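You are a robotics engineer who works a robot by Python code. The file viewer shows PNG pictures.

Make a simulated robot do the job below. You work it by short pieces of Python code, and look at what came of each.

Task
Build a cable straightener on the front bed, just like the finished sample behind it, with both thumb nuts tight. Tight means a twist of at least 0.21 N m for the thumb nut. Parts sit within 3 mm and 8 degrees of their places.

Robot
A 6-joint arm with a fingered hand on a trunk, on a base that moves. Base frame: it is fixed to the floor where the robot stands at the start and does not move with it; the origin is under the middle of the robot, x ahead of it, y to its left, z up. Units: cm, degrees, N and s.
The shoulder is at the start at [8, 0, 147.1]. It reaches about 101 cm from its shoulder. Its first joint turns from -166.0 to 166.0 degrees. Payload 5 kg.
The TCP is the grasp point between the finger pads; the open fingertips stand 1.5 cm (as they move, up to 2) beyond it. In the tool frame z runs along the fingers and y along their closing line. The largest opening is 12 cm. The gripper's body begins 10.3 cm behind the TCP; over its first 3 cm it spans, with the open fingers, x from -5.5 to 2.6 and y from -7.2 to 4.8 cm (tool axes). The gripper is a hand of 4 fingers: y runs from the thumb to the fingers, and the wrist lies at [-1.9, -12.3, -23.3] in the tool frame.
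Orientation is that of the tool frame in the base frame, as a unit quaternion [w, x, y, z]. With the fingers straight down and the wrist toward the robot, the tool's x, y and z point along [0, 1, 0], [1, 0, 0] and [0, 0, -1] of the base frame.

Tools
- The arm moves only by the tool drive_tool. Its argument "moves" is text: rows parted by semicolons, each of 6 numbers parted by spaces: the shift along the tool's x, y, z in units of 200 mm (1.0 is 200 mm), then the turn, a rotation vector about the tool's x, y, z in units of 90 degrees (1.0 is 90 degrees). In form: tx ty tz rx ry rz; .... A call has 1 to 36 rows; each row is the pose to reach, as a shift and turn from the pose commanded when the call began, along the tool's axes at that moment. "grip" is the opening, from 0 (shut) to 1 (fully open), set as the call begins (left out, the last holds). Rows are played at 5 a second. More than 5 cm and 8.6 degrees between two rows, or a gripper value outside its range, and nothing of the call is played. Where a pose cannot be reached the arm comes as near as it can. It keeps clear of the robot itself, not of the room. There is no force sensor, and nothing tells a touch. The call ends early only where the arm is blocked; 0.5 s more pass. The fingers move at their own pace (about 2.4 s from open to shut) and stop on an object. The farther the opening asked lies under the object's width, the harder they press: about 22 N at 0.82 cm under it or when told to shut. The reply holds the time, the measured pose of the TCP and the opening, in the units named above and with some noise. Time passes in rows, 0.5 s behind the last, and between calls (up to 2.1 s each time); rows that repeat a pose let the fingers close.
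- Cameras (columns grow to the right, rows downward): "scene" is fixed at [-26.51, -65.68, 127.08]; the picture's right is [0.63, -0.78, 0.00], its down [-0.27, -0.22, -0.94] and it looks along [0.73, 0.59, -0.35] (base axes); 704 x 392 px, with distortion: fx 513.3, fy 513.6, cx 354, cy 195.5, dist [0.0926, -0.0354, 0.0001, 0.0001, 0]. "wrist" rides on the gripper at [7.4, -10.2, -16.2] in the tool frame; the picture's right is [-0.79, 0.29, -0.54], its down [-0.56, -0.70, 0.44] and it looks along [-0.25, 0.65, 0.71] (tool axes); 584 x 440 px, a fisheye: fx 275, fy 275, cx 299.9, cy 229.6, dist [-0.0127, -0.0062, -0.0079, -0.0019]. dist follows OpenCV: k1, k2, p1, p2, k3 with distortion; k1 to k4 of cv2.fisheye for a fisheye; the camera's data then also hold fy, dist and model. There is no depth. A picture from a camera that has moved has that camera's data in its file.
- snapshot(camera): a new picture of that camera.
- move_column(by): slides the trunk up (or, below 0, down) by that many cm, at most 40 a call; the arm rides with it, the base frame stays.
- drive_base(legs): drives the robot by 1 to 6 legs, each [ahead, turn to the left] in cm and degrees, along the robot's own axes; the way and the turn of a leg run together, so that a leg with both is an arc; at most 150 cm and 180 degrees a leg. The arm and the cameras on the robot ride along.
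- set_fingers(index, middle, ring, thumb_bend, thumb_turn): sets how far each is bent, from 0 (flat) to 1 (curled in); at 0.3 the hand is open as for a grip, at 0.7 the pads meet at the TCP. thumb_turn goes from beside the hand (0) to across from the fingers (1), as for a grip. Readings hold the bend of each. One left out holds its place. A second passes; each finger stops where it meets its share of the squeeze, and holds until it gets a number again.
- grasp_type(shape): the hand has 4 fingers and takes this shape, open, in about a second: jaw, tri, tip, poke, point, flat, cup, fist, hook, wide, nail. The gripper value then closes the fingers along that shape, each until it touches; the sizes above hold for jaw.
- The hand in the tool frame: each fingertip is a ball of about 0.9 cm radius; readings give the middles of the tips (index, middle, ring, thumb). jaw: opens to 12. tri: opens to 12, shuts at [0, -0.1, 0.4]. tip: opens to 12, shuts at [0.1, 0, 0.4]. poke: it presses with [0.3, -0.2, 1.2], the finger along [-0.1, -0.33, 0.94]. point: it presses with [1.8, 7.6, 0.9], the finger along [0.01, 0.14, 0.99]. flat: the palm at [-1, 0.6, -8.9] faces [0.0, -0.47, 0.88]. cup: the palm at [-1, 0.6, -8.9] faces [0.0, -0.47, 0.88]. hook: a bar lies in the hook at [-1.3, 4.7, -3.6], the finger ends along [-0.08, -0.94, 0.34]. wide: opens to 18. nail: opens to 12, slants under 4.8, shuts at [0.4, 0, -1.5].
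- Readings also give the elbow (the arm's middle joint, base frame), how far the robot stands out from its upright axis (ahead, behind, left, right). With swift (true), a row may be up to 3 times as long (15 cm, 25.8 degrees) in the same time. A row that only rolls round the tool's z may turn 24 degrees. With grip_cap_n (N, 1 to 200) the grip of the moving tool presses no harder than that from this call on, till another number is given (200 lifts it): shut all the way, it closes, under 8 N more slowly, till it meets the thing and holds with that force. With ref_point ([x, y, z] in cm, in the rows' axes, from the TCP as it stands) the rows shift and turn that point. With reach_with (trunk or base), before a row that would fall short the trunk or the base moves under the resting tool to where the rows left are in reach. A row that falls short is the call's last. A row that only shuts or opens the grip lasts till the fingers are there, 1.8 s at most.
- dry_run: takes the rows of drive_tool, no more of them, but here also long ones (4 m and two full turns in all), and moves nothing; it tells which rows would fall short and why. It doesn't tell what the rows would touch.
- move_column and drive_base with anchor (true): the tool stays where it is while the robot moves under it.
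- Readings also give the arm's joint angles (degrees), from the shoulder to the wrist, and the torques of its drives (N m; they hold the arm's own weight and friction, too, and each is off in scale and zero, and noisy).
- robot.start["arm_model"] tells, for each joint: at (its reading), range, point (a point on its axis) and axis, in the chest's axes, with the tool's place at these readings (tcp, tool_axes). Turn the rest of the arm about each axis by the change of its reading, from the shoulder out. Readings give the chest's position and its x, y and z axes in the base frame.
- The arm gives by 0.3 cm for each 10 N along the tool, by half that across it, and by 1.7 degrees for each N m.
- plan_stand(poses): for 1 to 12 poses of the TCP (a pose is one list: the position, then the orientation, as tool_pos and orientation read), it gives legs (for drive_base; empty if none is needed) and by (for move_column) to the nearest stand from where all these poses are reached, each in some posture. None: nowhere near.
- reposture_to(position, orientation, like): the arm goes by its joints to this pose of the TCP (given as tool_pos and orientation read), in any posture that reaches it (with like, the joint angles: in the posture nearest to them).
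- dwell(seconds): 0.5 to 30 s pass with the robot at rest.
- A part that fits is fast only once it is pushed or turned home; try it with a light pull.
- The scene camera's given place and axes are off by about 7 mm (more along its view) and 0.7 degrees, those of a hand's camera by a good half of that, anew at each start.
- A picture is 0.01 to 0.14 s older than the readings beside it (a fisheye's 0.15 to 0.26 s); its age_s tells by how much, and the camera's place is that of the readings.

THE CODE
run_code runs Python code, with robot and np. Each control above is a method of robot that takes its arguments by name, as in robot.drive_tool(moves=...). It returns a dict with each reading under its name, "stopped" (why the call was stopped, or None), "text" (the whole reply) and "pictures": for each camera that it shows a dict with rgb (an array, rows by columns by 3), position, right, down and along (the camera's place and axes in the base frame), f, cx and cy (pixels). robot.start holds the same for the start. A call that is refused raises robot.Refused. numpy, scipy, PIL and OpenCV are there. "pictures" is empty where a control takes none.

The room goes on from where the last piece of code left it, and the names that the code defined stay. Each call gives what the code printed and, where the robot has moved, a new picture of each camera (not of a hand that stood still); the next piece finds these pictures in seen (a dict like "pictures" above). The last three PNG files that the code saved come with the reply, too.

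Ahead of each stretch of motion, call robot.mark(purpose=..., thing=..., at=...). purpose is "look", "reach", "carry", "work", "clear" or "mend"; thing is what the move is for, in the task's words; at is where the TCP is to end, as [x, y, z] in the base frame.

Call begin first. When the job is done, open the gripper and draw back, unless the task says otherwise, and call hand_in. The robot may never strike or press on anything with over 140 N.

Request:
begin()

```text
The code runs in /workdir/runs/start0.
time_s: 0.0
tool_pos: [31.85, 64.11, 112.41]
orientation: [0.0, 0.707, 0.707, 0.0]
opening: 11.96
shape: jaw
bend: [0.3, 0.3, 0.3, 0.3, 0.97]
fingertips: [[0.83, 6.83, 0.41], [-1.5, 6.99, 0.5], [-3.59, 6.92, -0.01], [0.03, -6.91, 0.21]]
joint angles: [-79.4, 46.0, 0.0, 74.9, -38.6, -108.4, 62.7]
joint torques: [1.02, 25.16, -1.56, 9.95, -1.43, 0.77, 0.0]
elbow: [13.96, 31.37, 121.59]
trunk travel left (down, up): [-75.0, 9.0]
robot x, y, heading: [-0.06, 0.15, 0.1]
stands out: [41.1, 29.6, 73.1, 33.8]
chest position: [-0.02, 0.12, 147.13]
chest axes: [[1.0, 0.0, -0.0001], [0.0, 1.0, -0.0002], [0.0001, 0.0002, 1.0]]
at 0 s; pictures: scene, wrist
```

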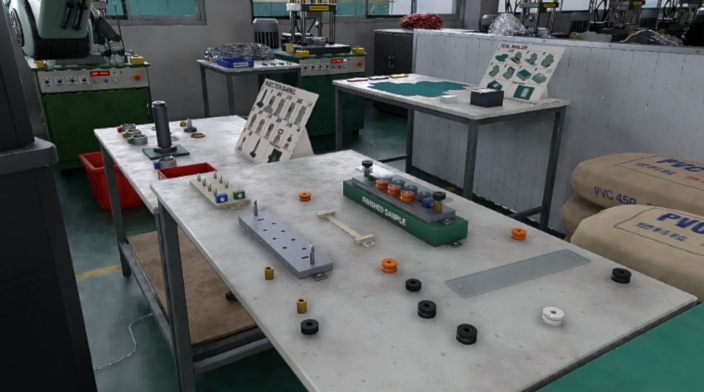

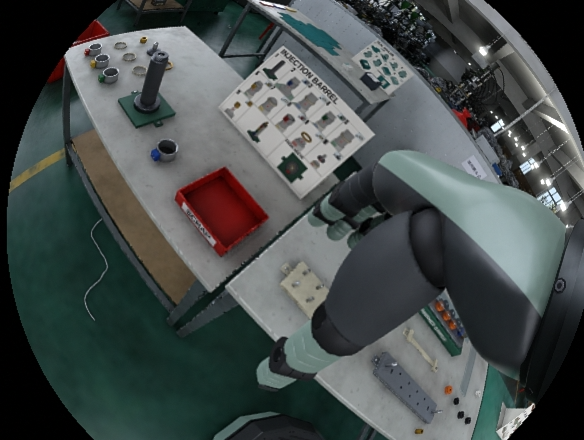

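```python
import cv2, os
from PIL import Image
print(robot.start.keys())
for k,v in robot.start.items():
    if k not in('pictures',): print(k, v)
for n,p in robot.start['pictures'].items():
    print(n,{k:(v if k!='rgb' else v.shape) for k,v in p.items()})
def crop(pic,box,scale,name):
    im=Image.fromarray(pic['rgb'] if isinstance(pic,dict) else pic).crop(box)
    im=im.resize((int(im.width*scale),int(im.height*scale)),Image.BICUBIC); im.save(name); return im
S=robot.start['pictures']['scene']
crop(S,(330,145,490,260),7,'a.png')
crop(S,(175,160,390,345),5,'b.png')
crop(S,(360,210,660,360),4,'c.png')
```

```text
dict_keys(['stopped', 'text', 'time_s', 'tool_pos', 'orientation', 'opening', 'shape', 'bend', 'fingertips', 'joint angles', 'joint torques', 'elbow', 'trunk travel left (down, up)', 'robot x, y, heading', 'stands out', 'chest position', 'chest axes', 'pictures', 'arm_model'])
stopped None
text time_s: 0.0
tool_pos: [31.85, 64.11, 112.41]
orientation: [0.0, 0.707, 0.707, 0.0]
opening: 11.96
shape: jaw
bend: [0.3, 0.3, 0.3, 0.3, 0.97]
fingertips: [[0.83, 6.83, 0.41], [-1.5, 6.99, 0.5], [-3.59, 6.92, -0.01], [0.03, -6.91, 0.21]]
joint angles: [-79.4, 46.0, 0.0, 74.9, -38.6, -108.4, 62.7]
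joint torques: [1.02, 25.16, -1.56, 9.95, -1.43, 0.77, 0.0]
elbow: [13.96, 31.37, 121.59]
trunk travel left (down, up): [-75.0, 9.0]
robot x, y, heading: [-0.06, 0.15, 0.1]
stands out: [41.1, 29.6, 73.1, 33.8]
chest position: [-0.02, 0.12, 147.13]
chest axes: [[1.0, 0.0, -0.0001], [0.0, 1.0, -0.0002], [0.0001, 0.0002, 1.0]]
time_s 0.0
tool_pos [31.85, 64.11, 112.41]
orientation [0.0, 0.707, 0.707, 0.0]
opening 11.96
shape jaw
bend [0.3, 0.3, 0.3, 0.3, 0.97]
fingertips [[0.83, 6.83, 0.41], [-1.5, 6.99, 0.5], [-3.59, 6.92, -0.01], [0.03, -6.91, 0.21]]
joint angles [-79.4, 46.0, 0.0, 74.9, -38.6, -108.4, 62.7]
joint torques [1.02, 25.16, -1.56, 9.95, -1.43, 0.77, 0.0]
elbow [13.96, 31.37, 121.59]
trunk travel left (down, up) [-75.0, 9.0]
robot x, y, heading [-0.06, 0.15, 0.1]
stands out [41.1, 29.6, 73.1, 33.8]
chest position [-0.02, 0.12, 147.13]
chest axes [[1.0, 0.0, -0.0001], [0.0, 1.0, -0.0002], [0.0001, 0.0002, 1.0]]
arm_model {'at': [-79.43, 46.01, 0.0, 74.93, -38.57, -108.41, 62.7], 'range': [[-164.0, 164.0], [-66.0, 124.0], [0.0, 0.0], [2.0, 147.0], [-164.0, 164.0], [-115.0, 115.0], [-172.0, 172.0]], 'point': [[7.99, -0.04, 10.51], [7.99, -0.03, 0.01], [9.61, 8.61, -8.47], [13.86, 31.41, -25.48], [15.94, 42.53, -23.2], [19.57, 62.02, -11.31], [23.79, 62.02, -16.9]], 'axis': [[0.0001, 0.0002, -1.0], [0.983, -0.1835, 0.0], [0.0, 0.0, 0.0], [0.983, -0.1835, 0.0], [0.1573, 0.843, 0.5143], [0.7097, -0.4587, 0.5347], [0.6018, 0.0002, -0.7986]], 'slides': [False, False, False, False, False, False, False], 'tcp': [31.87, 63.97, -34.61], 'tool_axes': [[-0.0001, 1.0, 0.0002], [1.0, 0.0001, 0.0], [0.0, 0.0002, -1.0]]}
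scene {'position': array([-26.51, -65.68, 127.08]), 'right': array([ 0.6302, -0.7765,  0.    ]), 'down': array([-0.2723, -0.221 , -0.9365]), 'along': array([ 0.7272,  0.5901, -0.3507]), 'f': 513.3, 'cx': 354.0, 'cy': 195.5, 'fy': 513.6, 'dist': array([ 0.0926, -0.0354,  0.0001,  0.0001,  0.    ]), 'model': 'radial', 'age_s': 0.021, 'rgb': (392, 704, 3)}
wrist {'position': array([ 21.86,  71.48, 128.58]), 'right': array([ 0.2887, -0.7891,  0.5423]), 'down': array([-0.7002, -0.5603, -0.4425]), 'along': array([ 0.653 , -0.2519, -0.7143]), 'f': 275.0, 'cx': 299.9, 'cy': 229.6, 'fy': 275.0, 'dist': array([-0.0127, -0.0062, -0.0079, -0.0019]), 'model': 'fisheye', 'age_s': 0.199, 'rgb': (440, 584, 3)}
at 0 s; pictures: a.png, b.png, c.png
```

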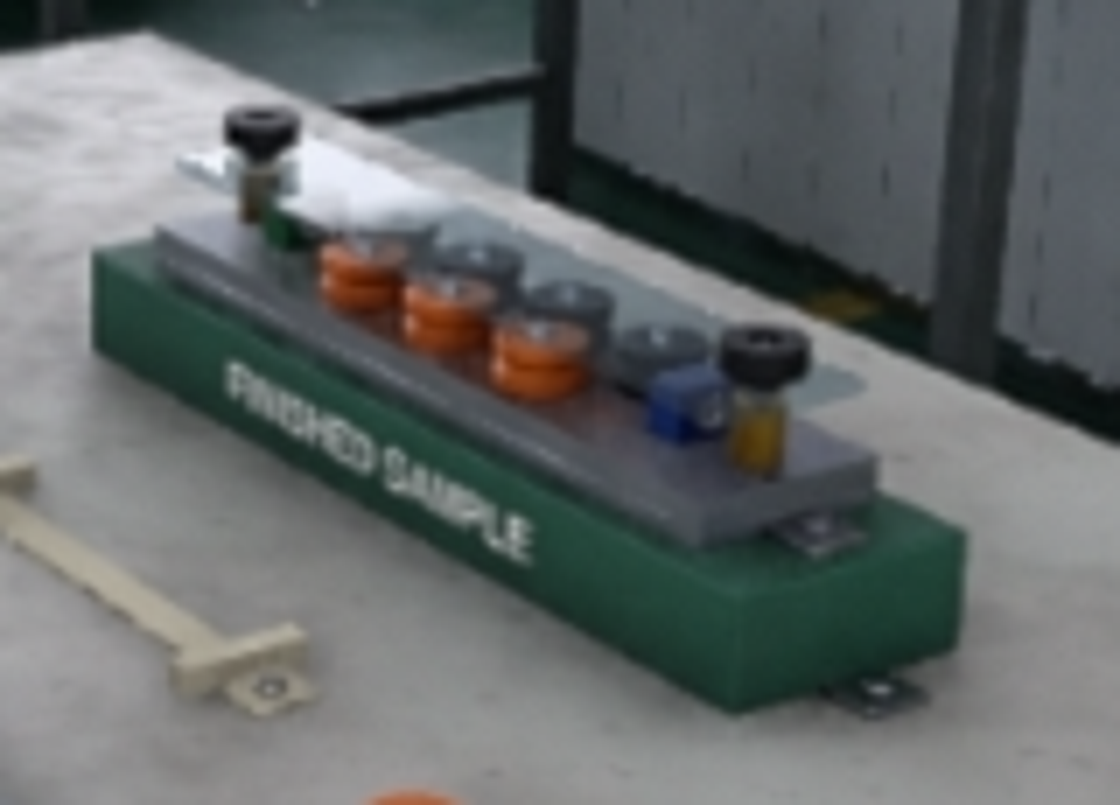

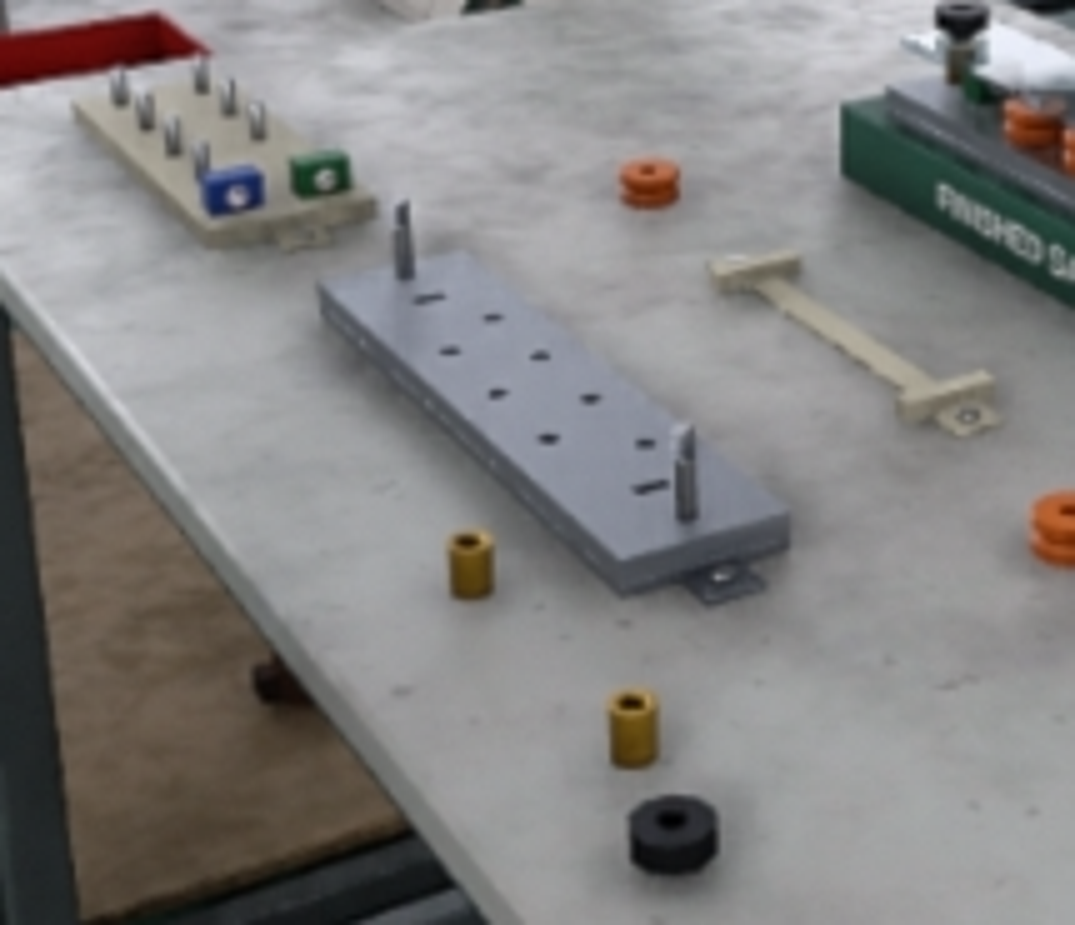

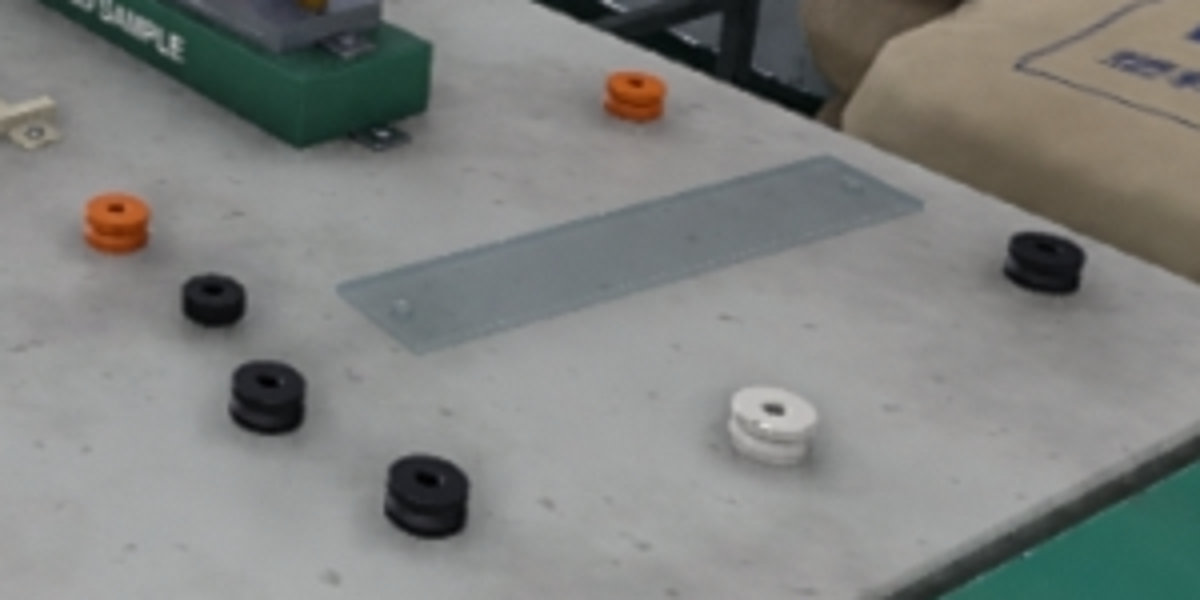

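```python
from scipy.spatial.transform import Rotation as Rot
def avg(cam,n=8):
    ps=[robot.snapshot(camera=cam) for _ in range(n)]
    p=dict(ps[-1]['pictures'][cam])
    p['rgbf']=np.mean([q['pictures'][cam]['rgb'].astype(float) for q in ps],0)
    p['rgb']=np.clip(p['rgbf']+.5,0,255).astype(np.uint8)
    for k in('position','right','down','along'):
        p[k]=np.mean([q['pictures'][cam][k] for q in ps],0)
    p['tool_pos']=np.mean([q['tool_pos'] for q in ps],0) if 'tool_pos' in ps[0] else None
    p['quat']=np.mean([q['orientation'] for q in ps],0) if 'orientation' in ps[0] else None
    p['r']=ps[-1]
    return p
S0=avg('scene',12); W0=avg('wrist',12)
print(S0['r']['text'])
print(S0['r'].keys())
def crop(pic,box,scale,name,gain=1,gamma=1):
    a=pic['rgb'] if isinstance(pic,dict) else pic
    a=np.clip(255*(np.clip(a/255.*gain,0,1))**gamma,0,255).astype(np.uint8)
    im=Image.fromarray(a).crop(box)
    im=im.resize((int(im.width*scale),int(im.height*scale)),Image.LANCZOS); im.save(name); return im
crop(S0,(345,150,465,230),10,'a.png',gamma=0.7)
crop(W0,(260,240,510,440),5,'b.png',gamma=0.8)
crop(S0,(0,0,704,392),2,'c.png')
```

```text
taken
dict_keys(['stopped', 'text', 'taken', 'pictures'])
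at 0 s; pictures: a.png, b.png, c.png
```

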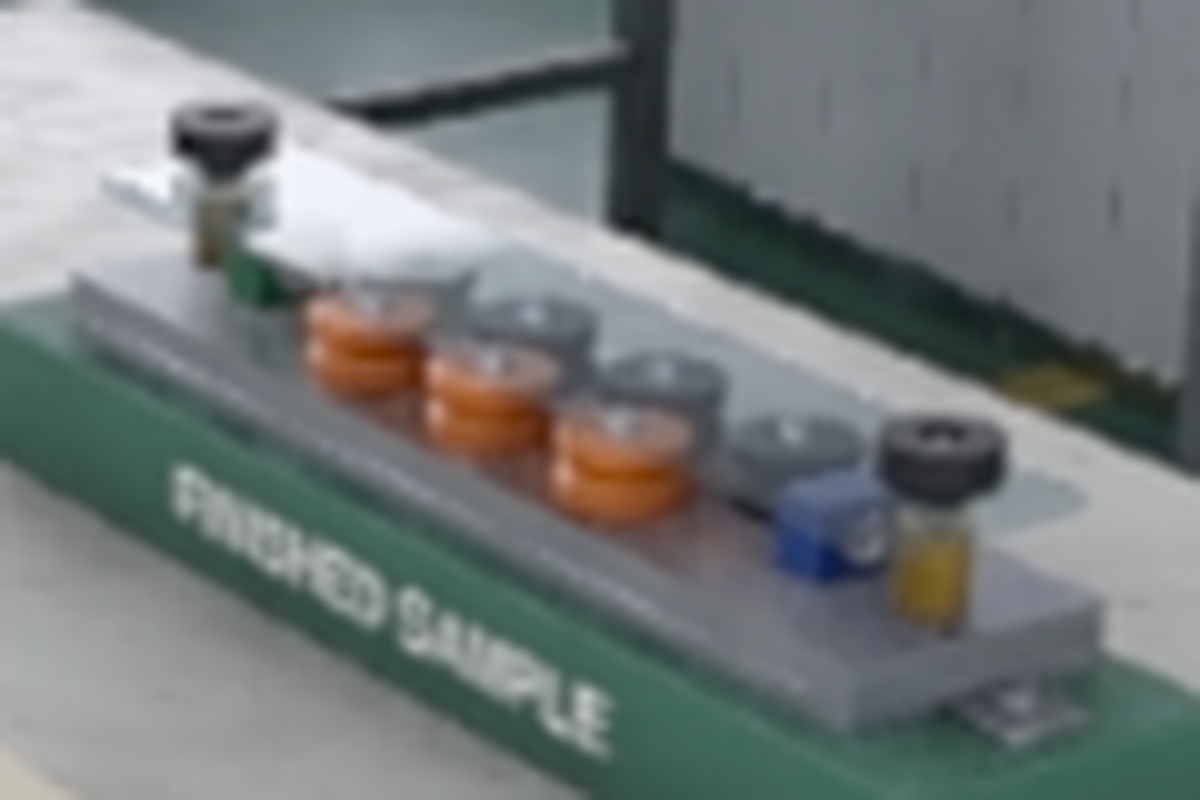

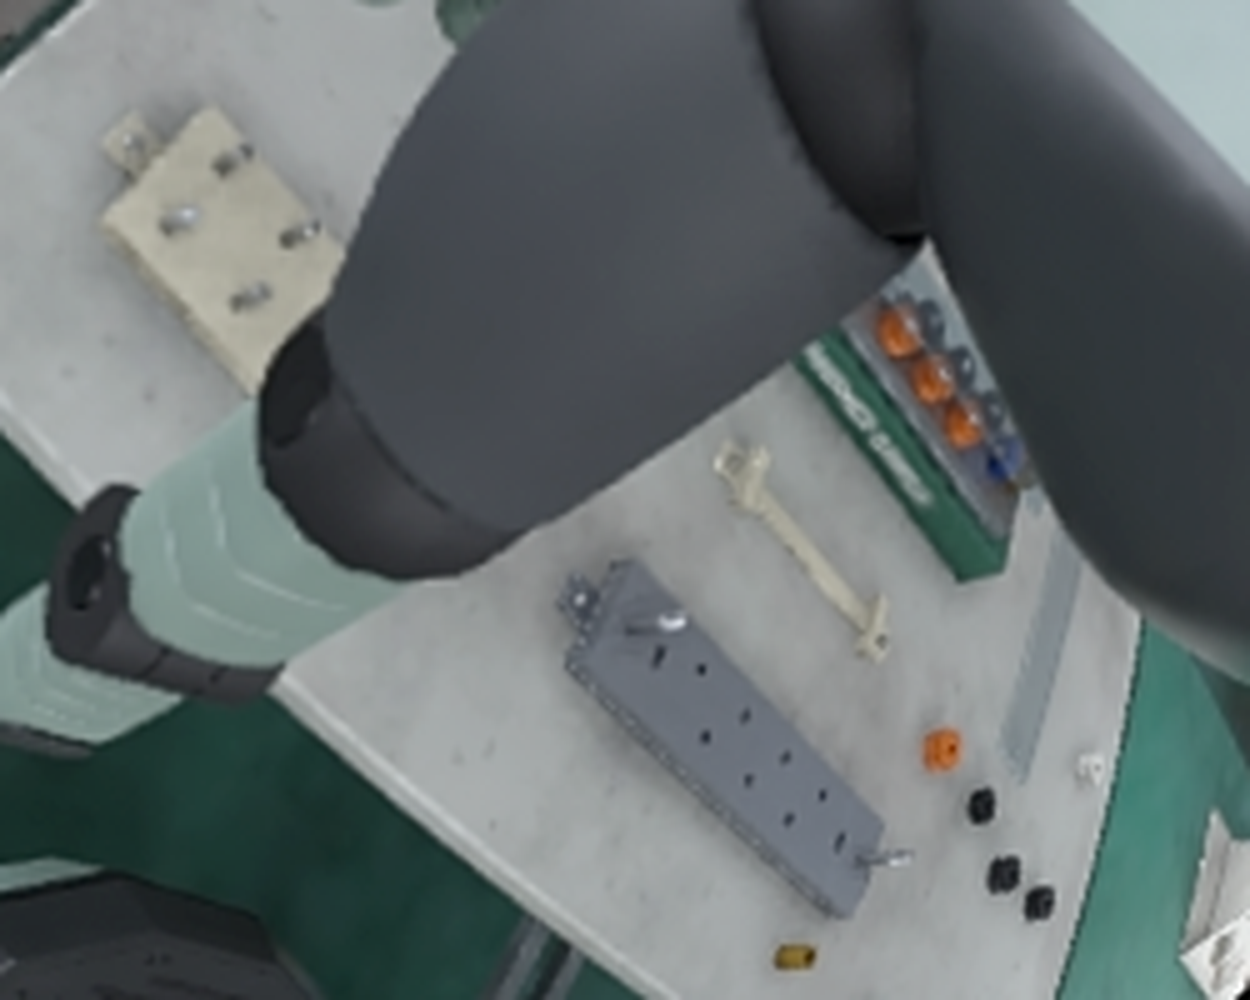

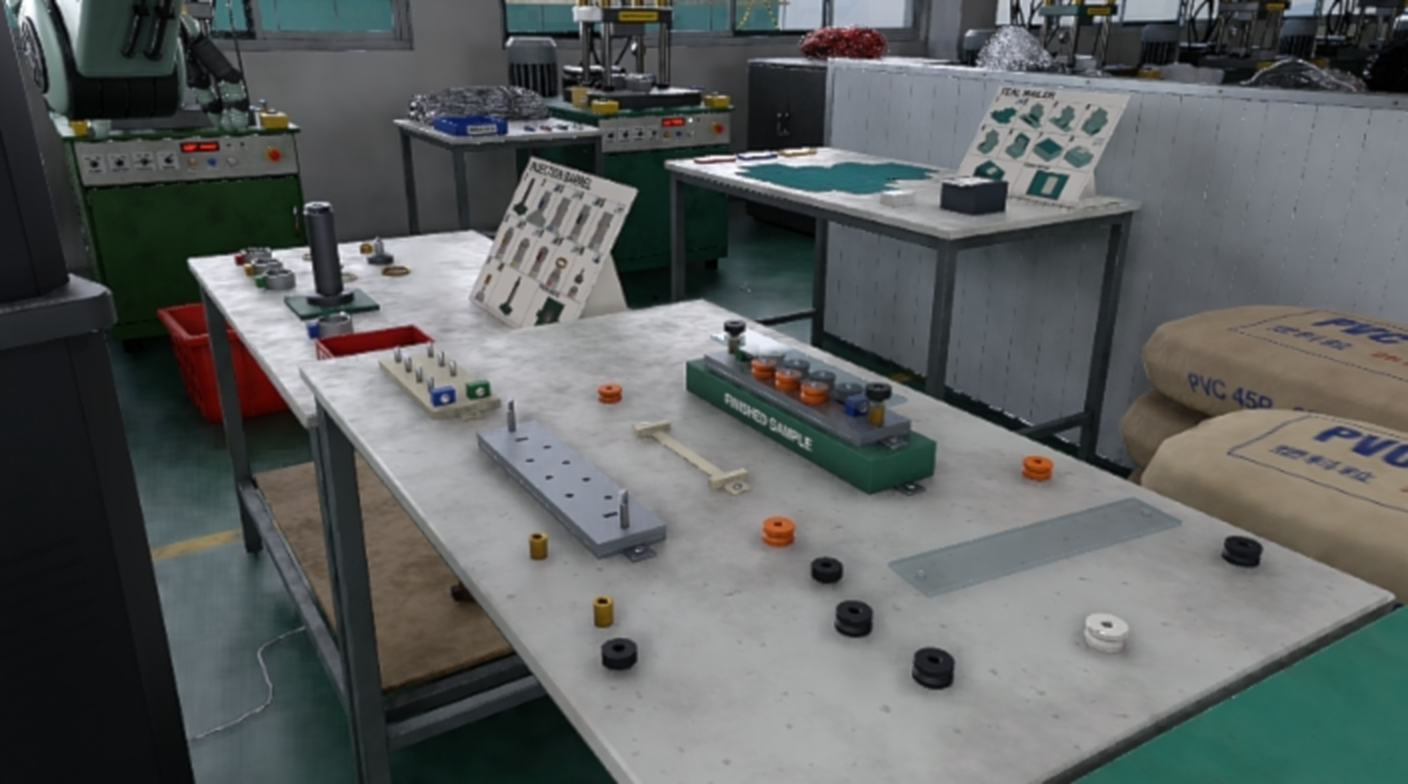

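```python
def camR(p): 
    R=np.array([p['right'],p['down'],p['along']],float)
    U,_,Vt=np.linalg.svd(R); return U@Vt
def Kmat(p): return np.array([[p['f'],0,p['cx']],[0,p.get('fy',p['f']),p['cy']],[0,0,1.]])
def ray(p,uv):
    uv=np.array(uv,float).reshape(-1,2)
    if p['model']=='fisheye':
        x=(uv[:,0]-p['cx'])/p['f']; y=(uv[:,1]-p['cy'])/p['fy']
        td=np.hypot(x,y); t=td.copy(); k=p['dist']
        for _ in range(20):
            t=td/(1+k[0]*t**2+k[1]*t**4+k[2]*t**6+k[3]*t**8)
        s=np.sin(t)/np.maximum(td,1e-9)
        d=np.c_[x*s,y*s,np.cos(t)]
    else:
        n=cv2.undistortPoints(uv.reshape(-1,1,2),Kmat(p),np.array(p['dist'])).reshape(-1,2)
        d=np.c_[n,np.ones(len(n))]; d/=np.linalg.norm(d,axis=1)[:,None]
    d=d@camR(p)
    return d[0] if len(d)==1 else d
def proj(p,X):
    X=np.array(X,float); sh=X.shape; X=X.reshape(-1,3)
    c=(X-p['position'])@camR(p).T
    k=p['dist']
    if p['model']=='fisheye':
        r=np.hypot(c[:,0],c[:,1]); t=np.arctan2(r,c[:,2])
        td=t*(1+k[0]*t**2+k[1]*t**4+k[2]*t**6+k[3]*t**8)
        s=td/np.maximum(r,1e-9); x=c[:,0]*s; y=c[:,1]*s
    else:
        a=c[:,0]/c[:,2]; b=c[:,1]/c[:,2]; r2=a*a+b*b
        f=1+k[0]*r2+k[1]*r2**2+k[4]*r2**3
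        x=a*f+2*k[2]*a*b+k[3]*(r2+2*a*a); y=b*f+k[2]*(r2+2*b*b)+2*k[3]*a*b
    return np.c_[x*p['f']+p['cx'],y*p['fy']+p['cy']].reshape(sh[:-1]+(2,))
def onz(p,uv,z):
    d=ray(p,uv); d2=d.reshape(-1,3)
    t=(z-p['position'][2])/d2[:,2]
    return (p['position']+d2*t[:,None]).reshape(d.shape)
def tri(obs):
    A=np.zeros((3,3));b=np.zeros(3)
    for p,uv in obs:
        d=ray(p,uv); M=np.eye(3)-np.outer(d,d); A+=M; b+=M@p['position']
    X=np.linalg.solve(A,b)
    return X,[np.round(proj(p,X)-uv,1) for p,uv in obs]
np.set_printoptions(precision=2,suppress=True,linewidth=160)
def sb(x,y): return (175+x/5-.5,160+y/5-.5)
def wb(x,y): return (260+x/5-.5,240+y/5-.5)
pairs={'h_b1':(sb(492,317),wb(701,669)),'h_b2':(sb(540,356),wb(745,715)),'h_b3':(sb(590,399),wb(785,757)),'h_b4':(sb(645,443),wb(822,796)),
'h_f1':(sb(450,351),wb(705,737)),'h_f2':(sb(498,394),wb(748,780)),'h_f3':(sb(548,438),wb(788,819)),'slotL':(sb(428,299),wb(658,657)),'slotR':(sb(650,487),wb(840,840)),
'spacer':(sb(470,566),wb(795,957)),'orange':((389,265),wb(942,750)),'pin':(sb(120,104),wb(168,228))}
for k,(a,b) in pairs.items(): print(k,*tri([(S0,a),(W0,b)]))
```

```text
h_b1 [43.25 13.85 81.7 ] [array([ 0.5, -0.6]), array([-0.5,  0.4])]
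h_b2 [41.72  9.2  81.69] [array([ 0.5, -0.6]), array([-0.4,  0.4])]
h_b3 [40.17  4.58 81.64] [array([ 0.6, -0.7]), array([-0.5,  0.4])]
h_b4 [38.62 -0.05 81.64] [array([ 0.5, -0.6]), array([-0.4,  0.3])]
h_f1 [39.63 12.51 81.71] [array([ 0.5, -0.5]), array([-0.5,  0.4])]
h_f2 [38.1   7.85 81.64] [array([ 0.6, -0.6]), array([-0.5,  0.4])]
h_f3 [36.56  3.26 81.66] [array([ 0.7, -0.7]), array([-0.5,  0.4])]
slotL [42.87 17.59 81.7 ] [array([ 0.6, -0.6]), array([-0.5,  0.5])]
slotR [36.14 -2.81 81.65] [array([ 0.8, -0.9]), array([-0.6,  0.5])]
spacer [28.37 -1.25 81.04] [array([ 0.9, -0.8]), array([-0.5,  0.5])]
orange [ 44.87 -16.37  80.79] [array([ 0.4, -0.6]), array([-0.3,  0.2])]
pin [50.68 51.56 81.47] [array([ 0.3, -0.2]), array([-0.3,  0.3])]
at 0 s; pictures: none, as the robot has not moved
```

```python
def sc(x,y): return (360+x/4-.5,210+y/4-.5)
def sa(x,y): return (330+x/7-.5,145+y/7-.5)
zt=80.0
print('bed corners top',[onz(S0,sb(*q),81.66) for q in [(319,284),(466,251),(790,513),(620,560)]])
print('bed corner bottom',[onz(S0,sb(*q),z) for q in [(621,595)] for z in (79.8,80,80.2)])
print('studs base',[onz(S0,sb(*q),81.66) for q in [(404,275),(686,517)]])
for nm,q in [('studL',(402,203)),('studR',(683,426))]:
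    print(nm,[onz(S0,sb(*q),z) for z in (84.5,85,85.5,86)])
print('table corners',[onz(S0,q,zt) for q in [(150,184),(352,150),(697,299)]])
print('cover',[onz(S0,sc(*q),80.3) for q in [(336,289),(826,154),(924,204),(418,351),(402,306),(852,181)]])
for nm,q,z in [('or1',sc(116,208),82),('or2',sc(635,82),82),('or3',sb(648,170),82),('bk1',sc(268,381),82),('bk2',sc(428,479),82),('bk3',sc(1046,248),82),('wh',sc(774,409),82),('nut1',sc(213,289),81.5),('nut2',sb(673,819),81.5),('sp1',sb(468,541),82.4),('sp2',sb(631,702),82.4)]:
    X=onz(S0,q,z); print(nm,X,'cm/px',((X-S0['position'])@S0['along'])/513)
print('rack',[onz(S0,sb(*q),81.2) for q in [(73,103),(377,198),(205,229)]])
print('pins',[onz(S0,sb(*q),81.3) for q in [(120,104),(145,128),(173,153),(203,92),(229,113),(258,138)]])
print('guides',[onz(S0,sb(*q),81.3) for q in [(235,212),(322,196)]])
print('H',[onz(S0,sb(*q),80.8) for q in [(712,264),(798,254),(900,397),(990,374)]])
print('sample base',[onz(S0,sa(*q),80) for q in [(92,348),(735,712),(960,650)]])
crop(S0,(180,165,260,215),14,'a.png',gamma=0.9)
crop(S0,(230,190,340,290),10,'b.png',gamma=0.9)
```

```text
bed corners top [array([40.7 , 22.65, 81.66]), array([47.56, 20.48, 81.66]), array([37.55, -8.51, 81.66]), array([31.01, -6.1 , 81.66])]
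bed corner bottom [array([31.53, -5.54, 79.8 ]), array([31.29, -5.8 , 80.  ]), array([31.04, -6.05, 80.2 ])]
studs base [array([43.81, 20.48, 81.66]), array([34.88, -5.7 , 81.66])]
studL [array([45.06, 21.79, 84.5 ]), array([44.22, 20.76, 85.  ]), array([43.38, 19.73, 85.5 ]), array([42.54, 18.71, 86.  ])]
studR [array([36.21, -4.39, 84.5 ]), array([35.48, -5.1 , 85.  ]), array([34.74, -5.82, 85.5 ]), array([34.  , -6.54, 86.  ])]
table corners [array([42.83, 62.66, 80.  ]), array([105.14,  42.04,  80.  ]), array([ 68.98, -61.64,  80.  ])]
cover [array([ 46.45, -27.07,  80.3 ]), array([ 74.01, -39.19,  80.3 ]), array([ 71.49, -44.49,  80.3 ]), array([ 44.13, -32.31,  80.3 ]), array([ 47.01, -30.03,  80.3 ]), array([ 71.78, -41.13,  80.3 ])]
or1 [ 43.82 -16.88  82.  ] cm/px 0.18665446364916954
or2 [ 72.69 -29.74  82.  ] cm/px 0.21277785113201897
or3 [60.13 20.88 82.  ] cm/px 0.25320837115145717
bk1 [ 35.77 -30.    82.  ] cm/px 0.1601476145404663
bk2 [ 33.92 -37.91  82.  ] cm/px 0.14841419375062911
bk3 [ 66.98 -50.52  82.  ] cm/px 0.18078458223611385
wh [ 46.6  -45.94  82.  ] cm/px 0.15716788950149127
nut1 [ 41.18 -23.94  81.5 ] cm/px 0.1751246802966944
nut2 [ 20.85 -18.48  81.5 ] cm/px 0.1525926403939112
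sp1 [27.65 -1.82 82.4 ] cm/px 0.18078145086980357
sp2 [ 23.69 -13.93  82.4 ] cm/px 0.1612417858544664
rack [array([49.46, 54.24, 81.2 ]), array([50.28, 30.06, 81.2 ]), array([42.36, 33.2 , 81.2 ])]
pins [array([50.8 , 51.88, 81.3 ]), array([49.26, 47.51, 81.3 ]), array([47.8 , 43.11, 81.3 ]), array([54.91, 50.12, 81.3 ]), array([53.59, 46.09, 81.3 ]), array([52.02, 41.6 , 81.3 ])]
guides [array([44.52, 33.72, 81.3 ]), array([48.59, 32.18, 81.3 ])]
H [array([55.14, 11.87, 80.8 ]), array([58.64,  9.54, 80.8 ]), array([49.38, -4.22, 80.8 ]), array([53.59, -5.77, 80.8 ])]
sample base [array([69.98, 16.47, 80.  ]), array([ 58.42, -18.16,  80.  ]), array([ 66.48, -21.25,  80.  ])]
at 0 s; pictures: a.png, b.png
```

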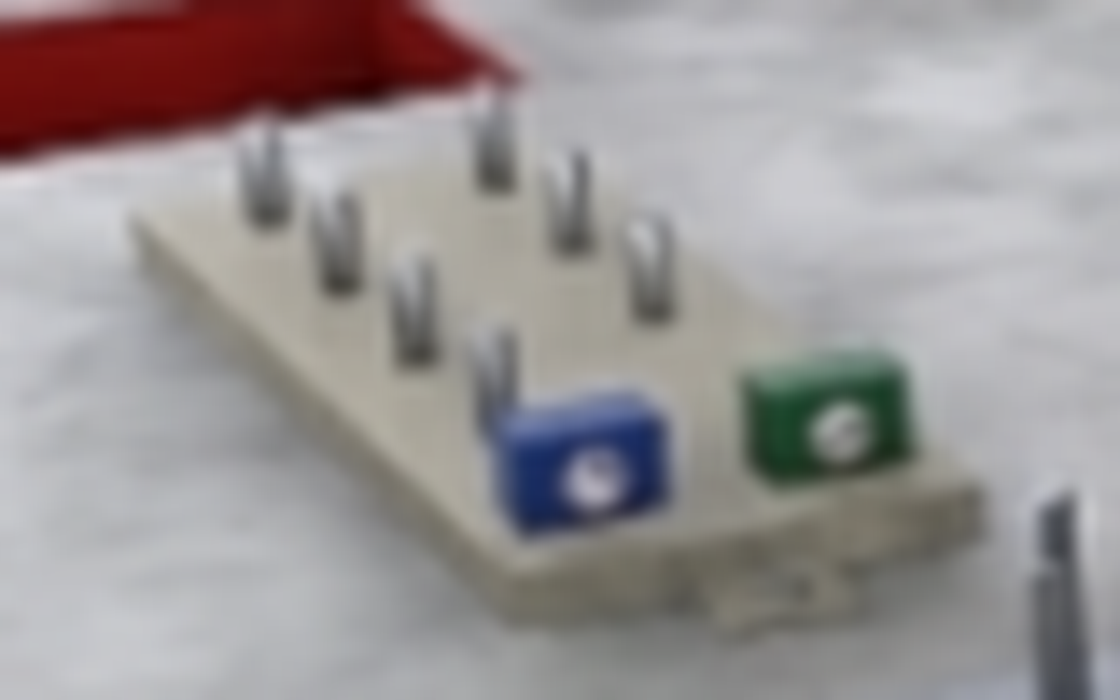

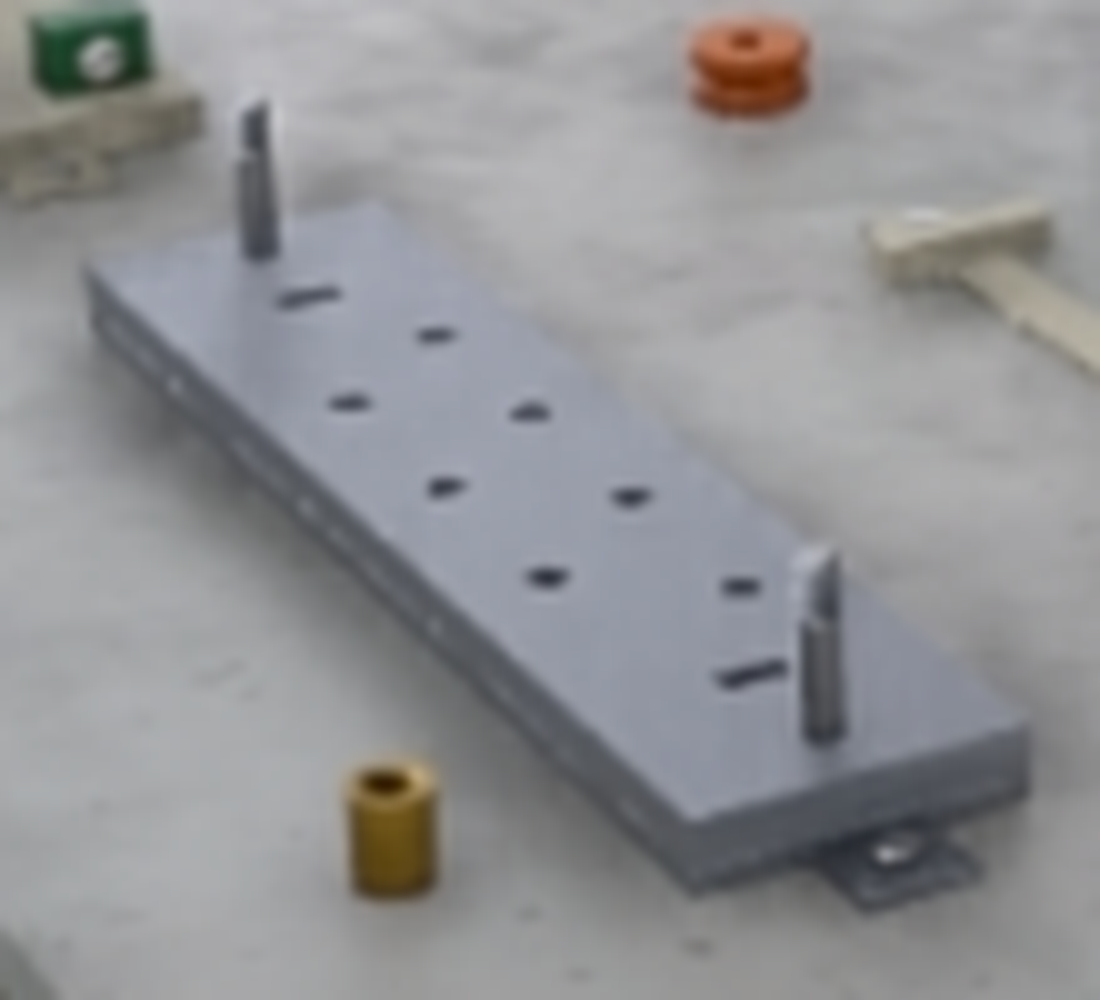

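```python
def Rdown(yaw,tilt=0,side=0):
    a=np.radians(yaw)
    R=np.array([[-np.sin(a),np.cos(a),0],[np.cos(a),np.sin(a),0],[0,0,-1.]]).T
    return R@Rot.from_euler('xy',[tilt,side],degrees=True).as_matrix()
def q2R(q): return Rot.from_quat([q[1],q[2],q[3],q[0]]).as_matrix()
def R2q(R): q=Rot.from_matrix(R).as_quat(); return [float(q[3]),float(q[0]),float(q[1]),float(q[2])]
pts={'bed':(39.4,7.4,83),'studL':(43.8,20.5,85),'studR':(34.9,-5.7,85),'pinfar':(54.9,50.1,83),'pinnear':(46.3,38.7,83),'or2':(72.7,-29.7,82),'bk3':(67,-50.5,82),'bk2':(33.9,-37.9,82),'nut2':(20.85,-18.5,82),'sp1':(27.6,-1.8,82),'cover':(59,-35.7,82),'or3':(60,21,82)}
for k,p in pts.items():
    print(k,[ (y,(lambda r:(r.get('legs'),r.get('by')))(robot.plan_stand(poses=[list(p)+R2q(Rdown(y))]))) for y in (-18.5,)])
r=robot.plan_stand(poses=[list(p)+R2q(Rdown(-18.5)) for p in pts.values()]); print(r)
```

```text
bed [(-18.5, ([[-7.5, 0.0]], 0.0))]
studL [(-18.5, ([], 0.0))]
studR [(-18.5, ([[-15.0, 0.0]], 0.0))]
pinfar [(-18.5, ([[0.0, -90.0], [-7.5, 0.0], [0.0, 90.0]], -20.0))]
pinnear [(-18.5, ([], -10.0))]
or2 [(-18.5, ([[7.5, 0.0]], -20.0))]
bk3 [(-18.5, ([[15.0, 0.0]], -30.0))]
bk2 [(-18.5, ([], 0.0))]
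nut2 [(-18.5, ([], 0.0))]
sp1 [(-18.5, ([[7.5, 0.0]], 0.0))]
cover [(-18.5, ([], -10.0))]
or3 [(-18.5, ([], -10.0))]
{'stopped': None, 'text': 'legs: None\nby: None', 'legs': None, 'by': None, 'pictures': {}}
at 0 s; pictures: scene, wrist
```

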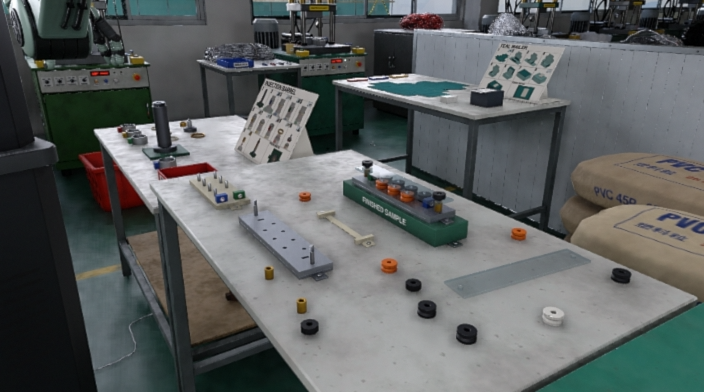

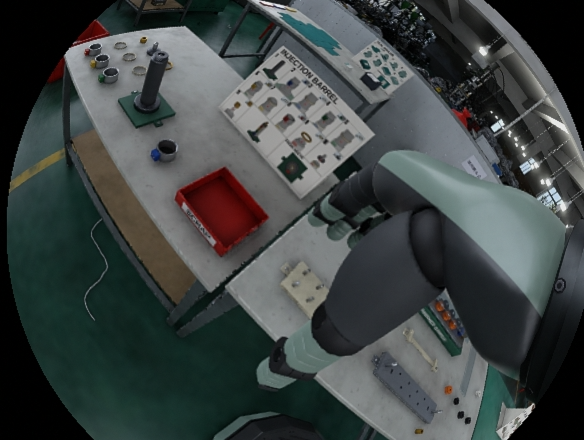

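```python
AM=robot.start['arm_model']
_at=np.array(AM['at']);_pt=np.array(AM['point']);_ax=np.array(AM['axis']);_rg=np.array(AM['range'])
_R0=np.array(AM['tool_axes']).T; _p0=np.array(AM['tcp'])
def fk(q,allpts=False):
    R=np.eye(3);t=np.zeros(3);P=[]
    for i in range(7):
        P.append(R@_pt[i]+t)
        if i==2: continue
        Ri=Rot.from_rotvec(_ax[i]/np.linalg.norm(_ax[i])*np.radians(q[i]-_at[i])).as_matrix()
        t=R@(_pt[i]-Ri@_pt[i])+t; R=R@Ri
    return (R@_p0+t,R@_R0,np.array(P)) if allpts else (R@_p0+t,R@_R0)
from scipy.optimize import least_squares
idx=[0,1,3,4,5,6]
def ik(p,R,q0,chest=(0,0,147.13),head=0):
    Rb=Rot.from_euler('z',head,degrees=True).as_matrix()
    pl=Rb.T@(np.array(p)-np.array(chest)); Rl=Rb.T@R
    def f(x):
        q=np.zeros(7);q[idx]=x;a,b=fk(q)
        return np.r_[a-pl,30*Rot.from_matrix(b@Rl.T).as_rotvec()]
    s=least_squares(f,np.array(q0)[idx],method='lm')
    q=np.zeros(7);q[idx]=s.x
    return q,np.linalg.norm(s.fun)
ST=dict(robot.start)
cmdP=np.array(ST['tool_pos']); cmdR=Rdown(0)
def row(p,R,P0=None,R0=None):
    P0=cmdP if P0 is None else P0; R0=cmdR if R0 is None else R0
    t=R0.T@(np.array(p)-P0)/20; r=Rot.from_matrix(R0.T@R).as_rotvec()/(np.pi/2)
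    return ' '.join('%.5f'%v for v in np.r_[t,r])
def dry(poses): return robot.dry_run(moves='; '.join(row(p,R) for p,R in poses))
print(dry([((39.4,7.4,83),Rdown(-18.5))]))
q0=np.array(ST['joint angles'])
for ch in [(0,0,147),(-10,0,137),(-15,0,127),(-10,0,127),(0,0,127)]:
    print('chest',ch)
    for k,p in pts.items():
        q,e=ik(p,Rdown(-18.5),[-np.degrees(np.arctan2(p[1],p[0]-8)),20,0,70,0,-70,0],ch)
        print('  ',k,q[idx].round(0),round(e,1),(fk(q,True)[2][3]+ch).round(0))
```

```text
{'stopped': None, 'text': "would fall short: row 1 (row 1: the arm would meet the robot's body; short by 9.6 cm and 2.0 degrees; the last pose is in reach with the trunk moved by -20.0 cm; with reach_with the robot looks for a place from which the rows are in reach)\nfingertips at the last pose, as now bent (base frame): [[46.1, 5.9, 82.6], [45.5, 3.8, 82.5], [44.8, 1.7, 83.0], [32.9, 9.5, 82.8]]", 'would fall short': "row 1 (row 1: the arm would meet the robot's body; short by 9.6 cm and 2.0 degrees; the last pose is in reach with the trunk moved by -20.0 cm; with reach_with the robot looks for a place from which the rows are in reach)", 'fingertips at the last pose, as now bent (base frame)': [[46.1, 5.9, 82.6], [45.5, 3.8, 82.5], [44.8, 1.7, 83.0], [32.9, 9.5, 82.8]], 'pictures': {}}
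chest (0, 0, 147)
   bed [-26. -24. 117. -27. -68.  50.] 0.0 [ -3.  -6. 108.]
   studL [-44.  -8. 108. -33. -82.  62.] 0.0 [  7.  -1. 106.]
   studR [ 14. -33. 125.  -3. -55.   6.] 0.0 [-10.   5. 111.]
   pinfar [-56.  46.  24. -40. -65.  91.] 0.0 [ 26.  27. 122.]
   pinnear [-57.  15.  78. -36. -84.  77.] 0.0 [ 16.  12. 109.]
   or2 [ 28.  35.  43.   8. -42. -14.] 0.0 [ 32. -13. 116.]
   bk3 [ 46.  52.  12.  30. -31. -48.] 3.6 [ 32. -25. 125.]
   bk2 [ 69.   0.  94.  29. -72. -54.] 0.0 [  9.  -4. 106.]
   nut2 [ 88. -31. 119.  35. -77. -74.] 0.0 [  7.  17. 110.]
   sp1 [ -2. -44. 124. -17. -46.  29.] 0.0 [-17.  -1. 115.]
   cover [ 41.  20.  69.  16. -55. -28.] 0.0 [ 21. -11. 110.]
   or3 [-30.  11.  81. -29. -68.  54.] 0.0 [ 18.   6. 108.]
chest (-10, 0, 137)
   bed [-18.  -8. 122. -21. -83.  33.] 0.0 [-4. -1. 96.]
   studL [-34.   6. 110. -29. -91.  46.] 0.0 [ 5.  5. 97.]
   studR [  8. -16. 132.  -6. -80.   9.] 0.0 [-9.  1. 97.]
   pinfar [-49.  60.  12. -39. -63.  83.] 0.1 [ 22.  28. 120.]
   pinnear [-49.  25.  80. -34. -88.  63.] 0.0 [ 12.  15. 102.]
   or2 [ 24.  60.  12.   6. -35.  -9.] 0.1 [ 32. -15. 120.]
   bk3 [ 40.  60.  12.  20. -34. -34.] 5.1 [ 27. -24. 120.]
   bk2 [ 57.   8. 102.  22. -80. -36.] 0.0 [ 3. -8. 97.]
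   nut2 [ 57. -25. 133.  23. -78. -37.] 0.0 [-10.  12.  99.]
   sp1 [ -1. -29. 135. -12. -71.  20.] 0.0 [-18.  -0. 100.]
   cover [ 35.  32.  65.  11. -62. -18.] 0.0 [ 19. -14. 105.]
   or3 [-25.  25.  77. -25. -75.  44.] 0.0 [ 17.   9. 102.]
chest (-15, 0, 127)
   bed [-16.   5. 126. -20. -99.  25.] 0.0 [ 0.  2. 87.]
   studL [ -30.   18.  112.  -28. -102.   36.] 0.0 [ 7.  8. 89.]
   studR [   7.   -0.  137.   -7. -100.    8.] 0.0 [-3. -0. 86.]
   pinfar [-46.  65.  20. -35. -71.  73.] 0.0 [ 20.  28. 113.]
   pinnear [-45.  33.  82. -33. -96.  54.] 0.0 [11. 18. 95.]
   or2 [ 22.  68.  12.   3. -42.  -5.] 0.8 [ 29. -15. 115.]
   bk3 [ 38.  68.  12.  16. -40. -27.] 5.3 [ 24. -24. 115.]
   bk2 [ 51.  17. 107.  19. -92. -27.] 0.0 [  3. -12.  89.]
   nut2 [ 46. -14. 144.  16. -96. -21.] 0.0 [-11.   4.  87.]
   sp1 [ -1. -14. 144. -11. -94.  15.] 0.0 [-13.  -0.  87.]
   cover [ 32.  41.  66.   9. -71. -14.] 0.0 [ 18. -16.  99.]
   or3 [-23.  35.  77. -24. -84.  38.] 0.0 [17. 10. 96.]
chest (-10, 0, 127)
   bed [ -18.   -1.  134.  -21. -100.   27.] 0.0 [ 1.  1. 86.]
   studL [ -34.   13.  120.  -30. -106.   37.] 0.0 [ 9.  7. 88.]
   studR [   8.   -7.  144.   -6. -100.    7.] 0.0 [-3.  0. 86.]
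   pinfar [-49.  52.  47. -34. -84.  67.] 0.0 [ 20.  26. 105.]
   pinnear [ -49.   29.   91.  -34. -101.   55.] 0.0 [13. 17. 93.]
   or2 [ 24.  51.  47.   4. -61.  -6.] 0.0 [ 29. -14. 104.]
   bk3 [ 40.  68.  12.  18. -44. -30.] 2.1 [ 28. -25. 115.]
   bk2 [ 57.  13. 113.  22. -95. -30.] 0.0 [  5. -11.  88.]
   nut2 [ 57. -19. 147.  22. -97. -30.] 0.0 [-7.  8. 87.]
   sp1 [ -1. -23. 150. -12. -92.  15.] 0.0 [-14.  -0.  88.]
   cover [ 35.  35.  78.  10. -77. -15.] 0.0 [ 20. -15.  96.]
   or3 [-25.  29.  89. -24. -89.  38.] 0.0 [19. 10. 93.]
chest (0, 0, 127)
   bed [ -26.  -15.  146.  -26. -102.   33.] 0.0 [ 2. -3. 87.]
   studL [ -44.    3.  133.  -35. -112.   42.] 0.0 [12.  4. 87.]
   studR [ 14. -23. 156.  -3. -96.   3.] 0.0 [-4.  3. 88.]
   pinfar [-56.  40.  69. -36. -97.  66.] 0.0 [24. 24. 98.]
   pinnear [ -57.   21.  103.  -38. -109.   58.] 0.0 [18. 15. 90.]
   or2 [ 28.  35.  78.   6. -76.  -9.] 0.0 [ 31. -12.  96.]
   bk3 [ 46.  49.  52.  17. -67. -29.] 0.0 [ 31. -24. 103.]
   bk2 [  69.    8.  121.   28. -101.  -38.] 0.0 [11. -9. 87.]
   nut2 [  88.  -24.  151.   36. -108.  -52.] 0.0 [ 8. 13. 88.]
   sp1 [ -2. -44. 158. -13. -79.  19.] 0.0 [-17.  -1.  95.]
   cover [ 41.  24.  97.  13. -86. -19.] 0.0 [ 23. -13.  91.]
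   or3 [-30.  17. 107. -27. -97.  39.] 0.0 [22.  8. 89.]
at 0 s; pictures: scene, wrist
```

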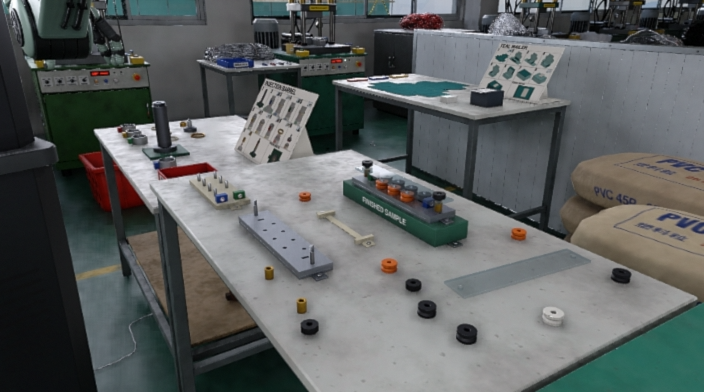

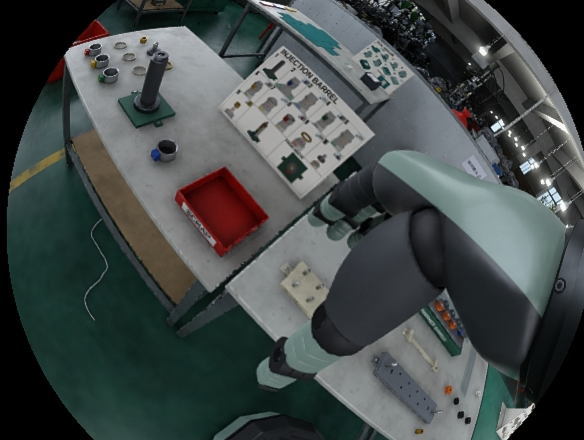

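```python
def ok(p,R,dx=0,dy=0,dz=0):
    p=np.array(p,float)-[dx,dy,dz]
    a=np.arctan2(p[1],p[0]-8)
    way=[(np.array([8+58*np.cos(b),58*np.sin(b),max(p[2]+5,100)]),Rdown(np.degrees(b)*0.6)) for b in np.linspace(1.1,a,3)]
    r=dry(way+[(p,R)])
    return r.get('would fall short'),r
for dz in (0,-10,-15,-20):
    out=[]
    for x in (36,40,44,48,52,56):
        s,r=ok((x,0,82),Rdown(-18.5),dz=dz)
        out.append((x,'ok' if (not s or 'none' in s[:8].lower() or 'no' == s[:2].lower()) else s[:70]))
    print(dz,out)
print(r['text'])
```

```text
0 [(36, "row 4 (row 4: the arm would meet the robot's body; short by 11.5 cm an"), (40, "row 4 (row 4: the arm would meet the robot's body; short by 7.5 cm and"), (44, "row 4 (row 4: the arm would meet the robot's body; short by 2.8 cm and"), (48, 'ok'), (52, 'ok'), (56, 'ok')]
-10 [(36, "row 4 (row 4: the arm would meet the robot's body; short by 8.8 cm and"), (40, "row 4 (row 4: the arm would meet the robot's body; short by 5.0 cm and"), (44, "row 4 (row 4: the arm would meet the robot's body; short by 1.0 cm and"), (48, 'ok'), (52, 'ok'), (56, 'ok')]
-15 [(36, "row 4 (row 4: the arm would meet the robot's body; short by 7.1 cm and"), (40, "row 4 (row 4: the arm would meet the robot's body; short by 3.4 cm and"), (44, 'ok'), (48, 'ok'), (52, 'ok'), (56, 'ok')]
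-20 [(36, 'row 4 (row 4: joint 3 at its end (1 is at the shoulder); short by 5.4 '), (40, 'row 4 (row 4: joint 3 at its end (1 is at the shoulder); short by 0.7 '), (44, 'ok'), (48, 'ok'), (52, 'ok'), (56, 'ok')]
every row is in reach
fingertips at the last pose, as now bent (base frame): [[62.7, -1.5, 101.6], [62.1, -3.6, 101.5], [61.4, -5.7, 102.0], [49.5, 2.1, 101.8]]
at 0 s; pictures: scene, wrist
```

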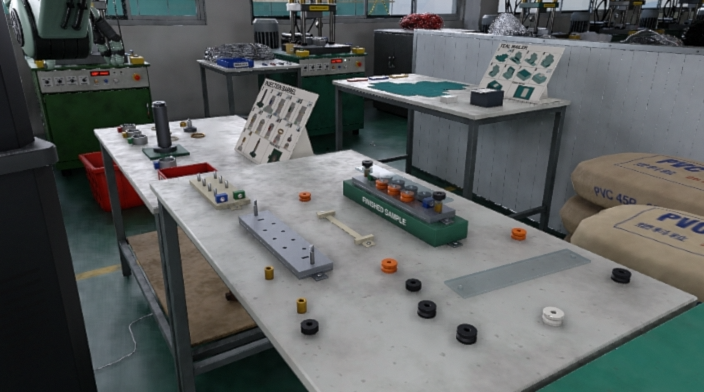

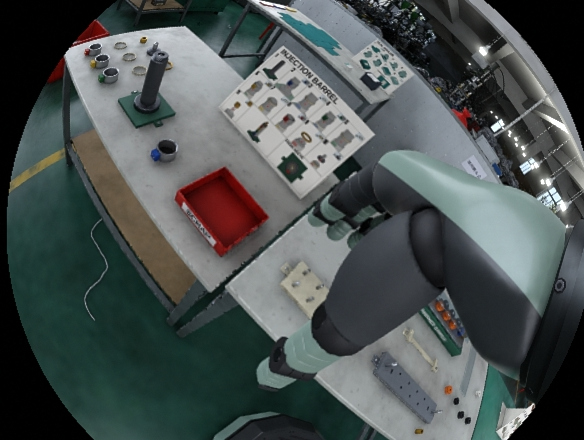

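```python
robot.mark(purpose='reach',thing='first axle pin in the rack',at=[47.8,43.1,83])
r=robot.drive_base(legs=[[-12,0]]); print(r['text'])
r=robot.move_column(by=-15); print(r['text'])
r=robot.grasp_type(shape='tip'); print(r['text'])
```

```text
time_s: 1.4
tool_pos: [20.29, 63.84, 112.36]
orientation: [0.0, 0.708, 0.706, -0.001]
opening: 11.98
shape: jaw
bend: [0.3, 0.3, 0.3, 0.3, 0.97]
fingertips: [[0.83, 6.83, 0.41], [-1.5, 6.99, 0.5], [-3.59, 6.92, -0.01], [0.03, -6.91, 0.21]]
joint angles: [-79.4, 46.0, 0.0, 74.9, -38.6, -108.4, 62.7]
joint torques: [0.6, 26.28, -2.0, 9.45, -1.27, 0.62, -0.12]
elbow: [1.97, 31.41, 121.43]
trunk travel left (down, up): [-75.0, 9.0]
robot x, y, heading: [-12.21, 0.18, -0.2]
stands out: [41.3, 29.6, 73.1, 33.8]
chest position: [-11.7, 0.13, 147.05]
chest axes: [[1.0, -0.0038, -0.002], [0.0038, 1.0, -0.0002], [0.002, 0.0002, 1.0]]
time_s: 3.8
tool_pos: [19.97, 63.84, 97.47]
orientation: [0.0, 0.708, 0.706, 0.0]
opening: 11.98
shape: jaw
bend: [0.3, 0.3, 0.3, 0.3, 0.97]
fingertips: [[0.83, 6.83, 0.41], [-1.5, 6.99, 0.5], [-3.59, 6.92, -0.01], [0.03, -6.91, 0.21]]
joint angles: [-79.4, 45.9, 0.0, 74.8, -38.5, -108.2, 62.9]
joint torques: [0.93, 24.79, -1.63, 9.76, -1.3, 0.8, 0.05]
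elbow: [1.87, 31.41, 106.69]
trunk travel left (down, up): [-60.0, 24.0]
robot x, y, heading: [-12.21, 0.18, -0.2]
stands out: [41.1, 29.6, 73.1, 33.8]
chest position: [-12.12, 0.05, 132.33]
chest axes: [[1.0, -0.0035, 0.0002], [0.0035, 1.0, 0.0], [-0.0002, 0.0, 1.0]]
time_s: 4.7
tool_pos: [19.98, 63.85, 97.42]
orientation: [0.0, 0.708, 0.706, 0.0]
opening: 11.27
shape: tip
bend: [0.31, 0.9, 0.94, 0.3, 0.97]
fingertips: [[0.17, 6.83, 0.33], [-1.08, -0.46, -4.99], [-3.3, -0.79, -6.27], [0.03, -6.97, 0.19]]
joint angles: [-79.4, 45.8, 0.0, 74.8, -38.5, -108.2, 62.9]
joint torques: [0.91, 25.32, -2.2, 9.65, -1.29, 0.84, -0.07]
elbow: [1.86, 31.32, 106.47]
trunk travel left (down, up): [-60.0, 24.0]
robot x, y, heading: [-12.21, 0.18, -0.2]
stands out: [39.8, 29.6, 73.1, 33.8]
chest position: [-12.11, 0.07, 132.33]
chest axes: [[1.0, -0.0035, 0.0], [0.0035, 1.0, -0.0002], [0.0, 0.0002, 1.0]]
at 5 s; pictures: scene, wrist
```

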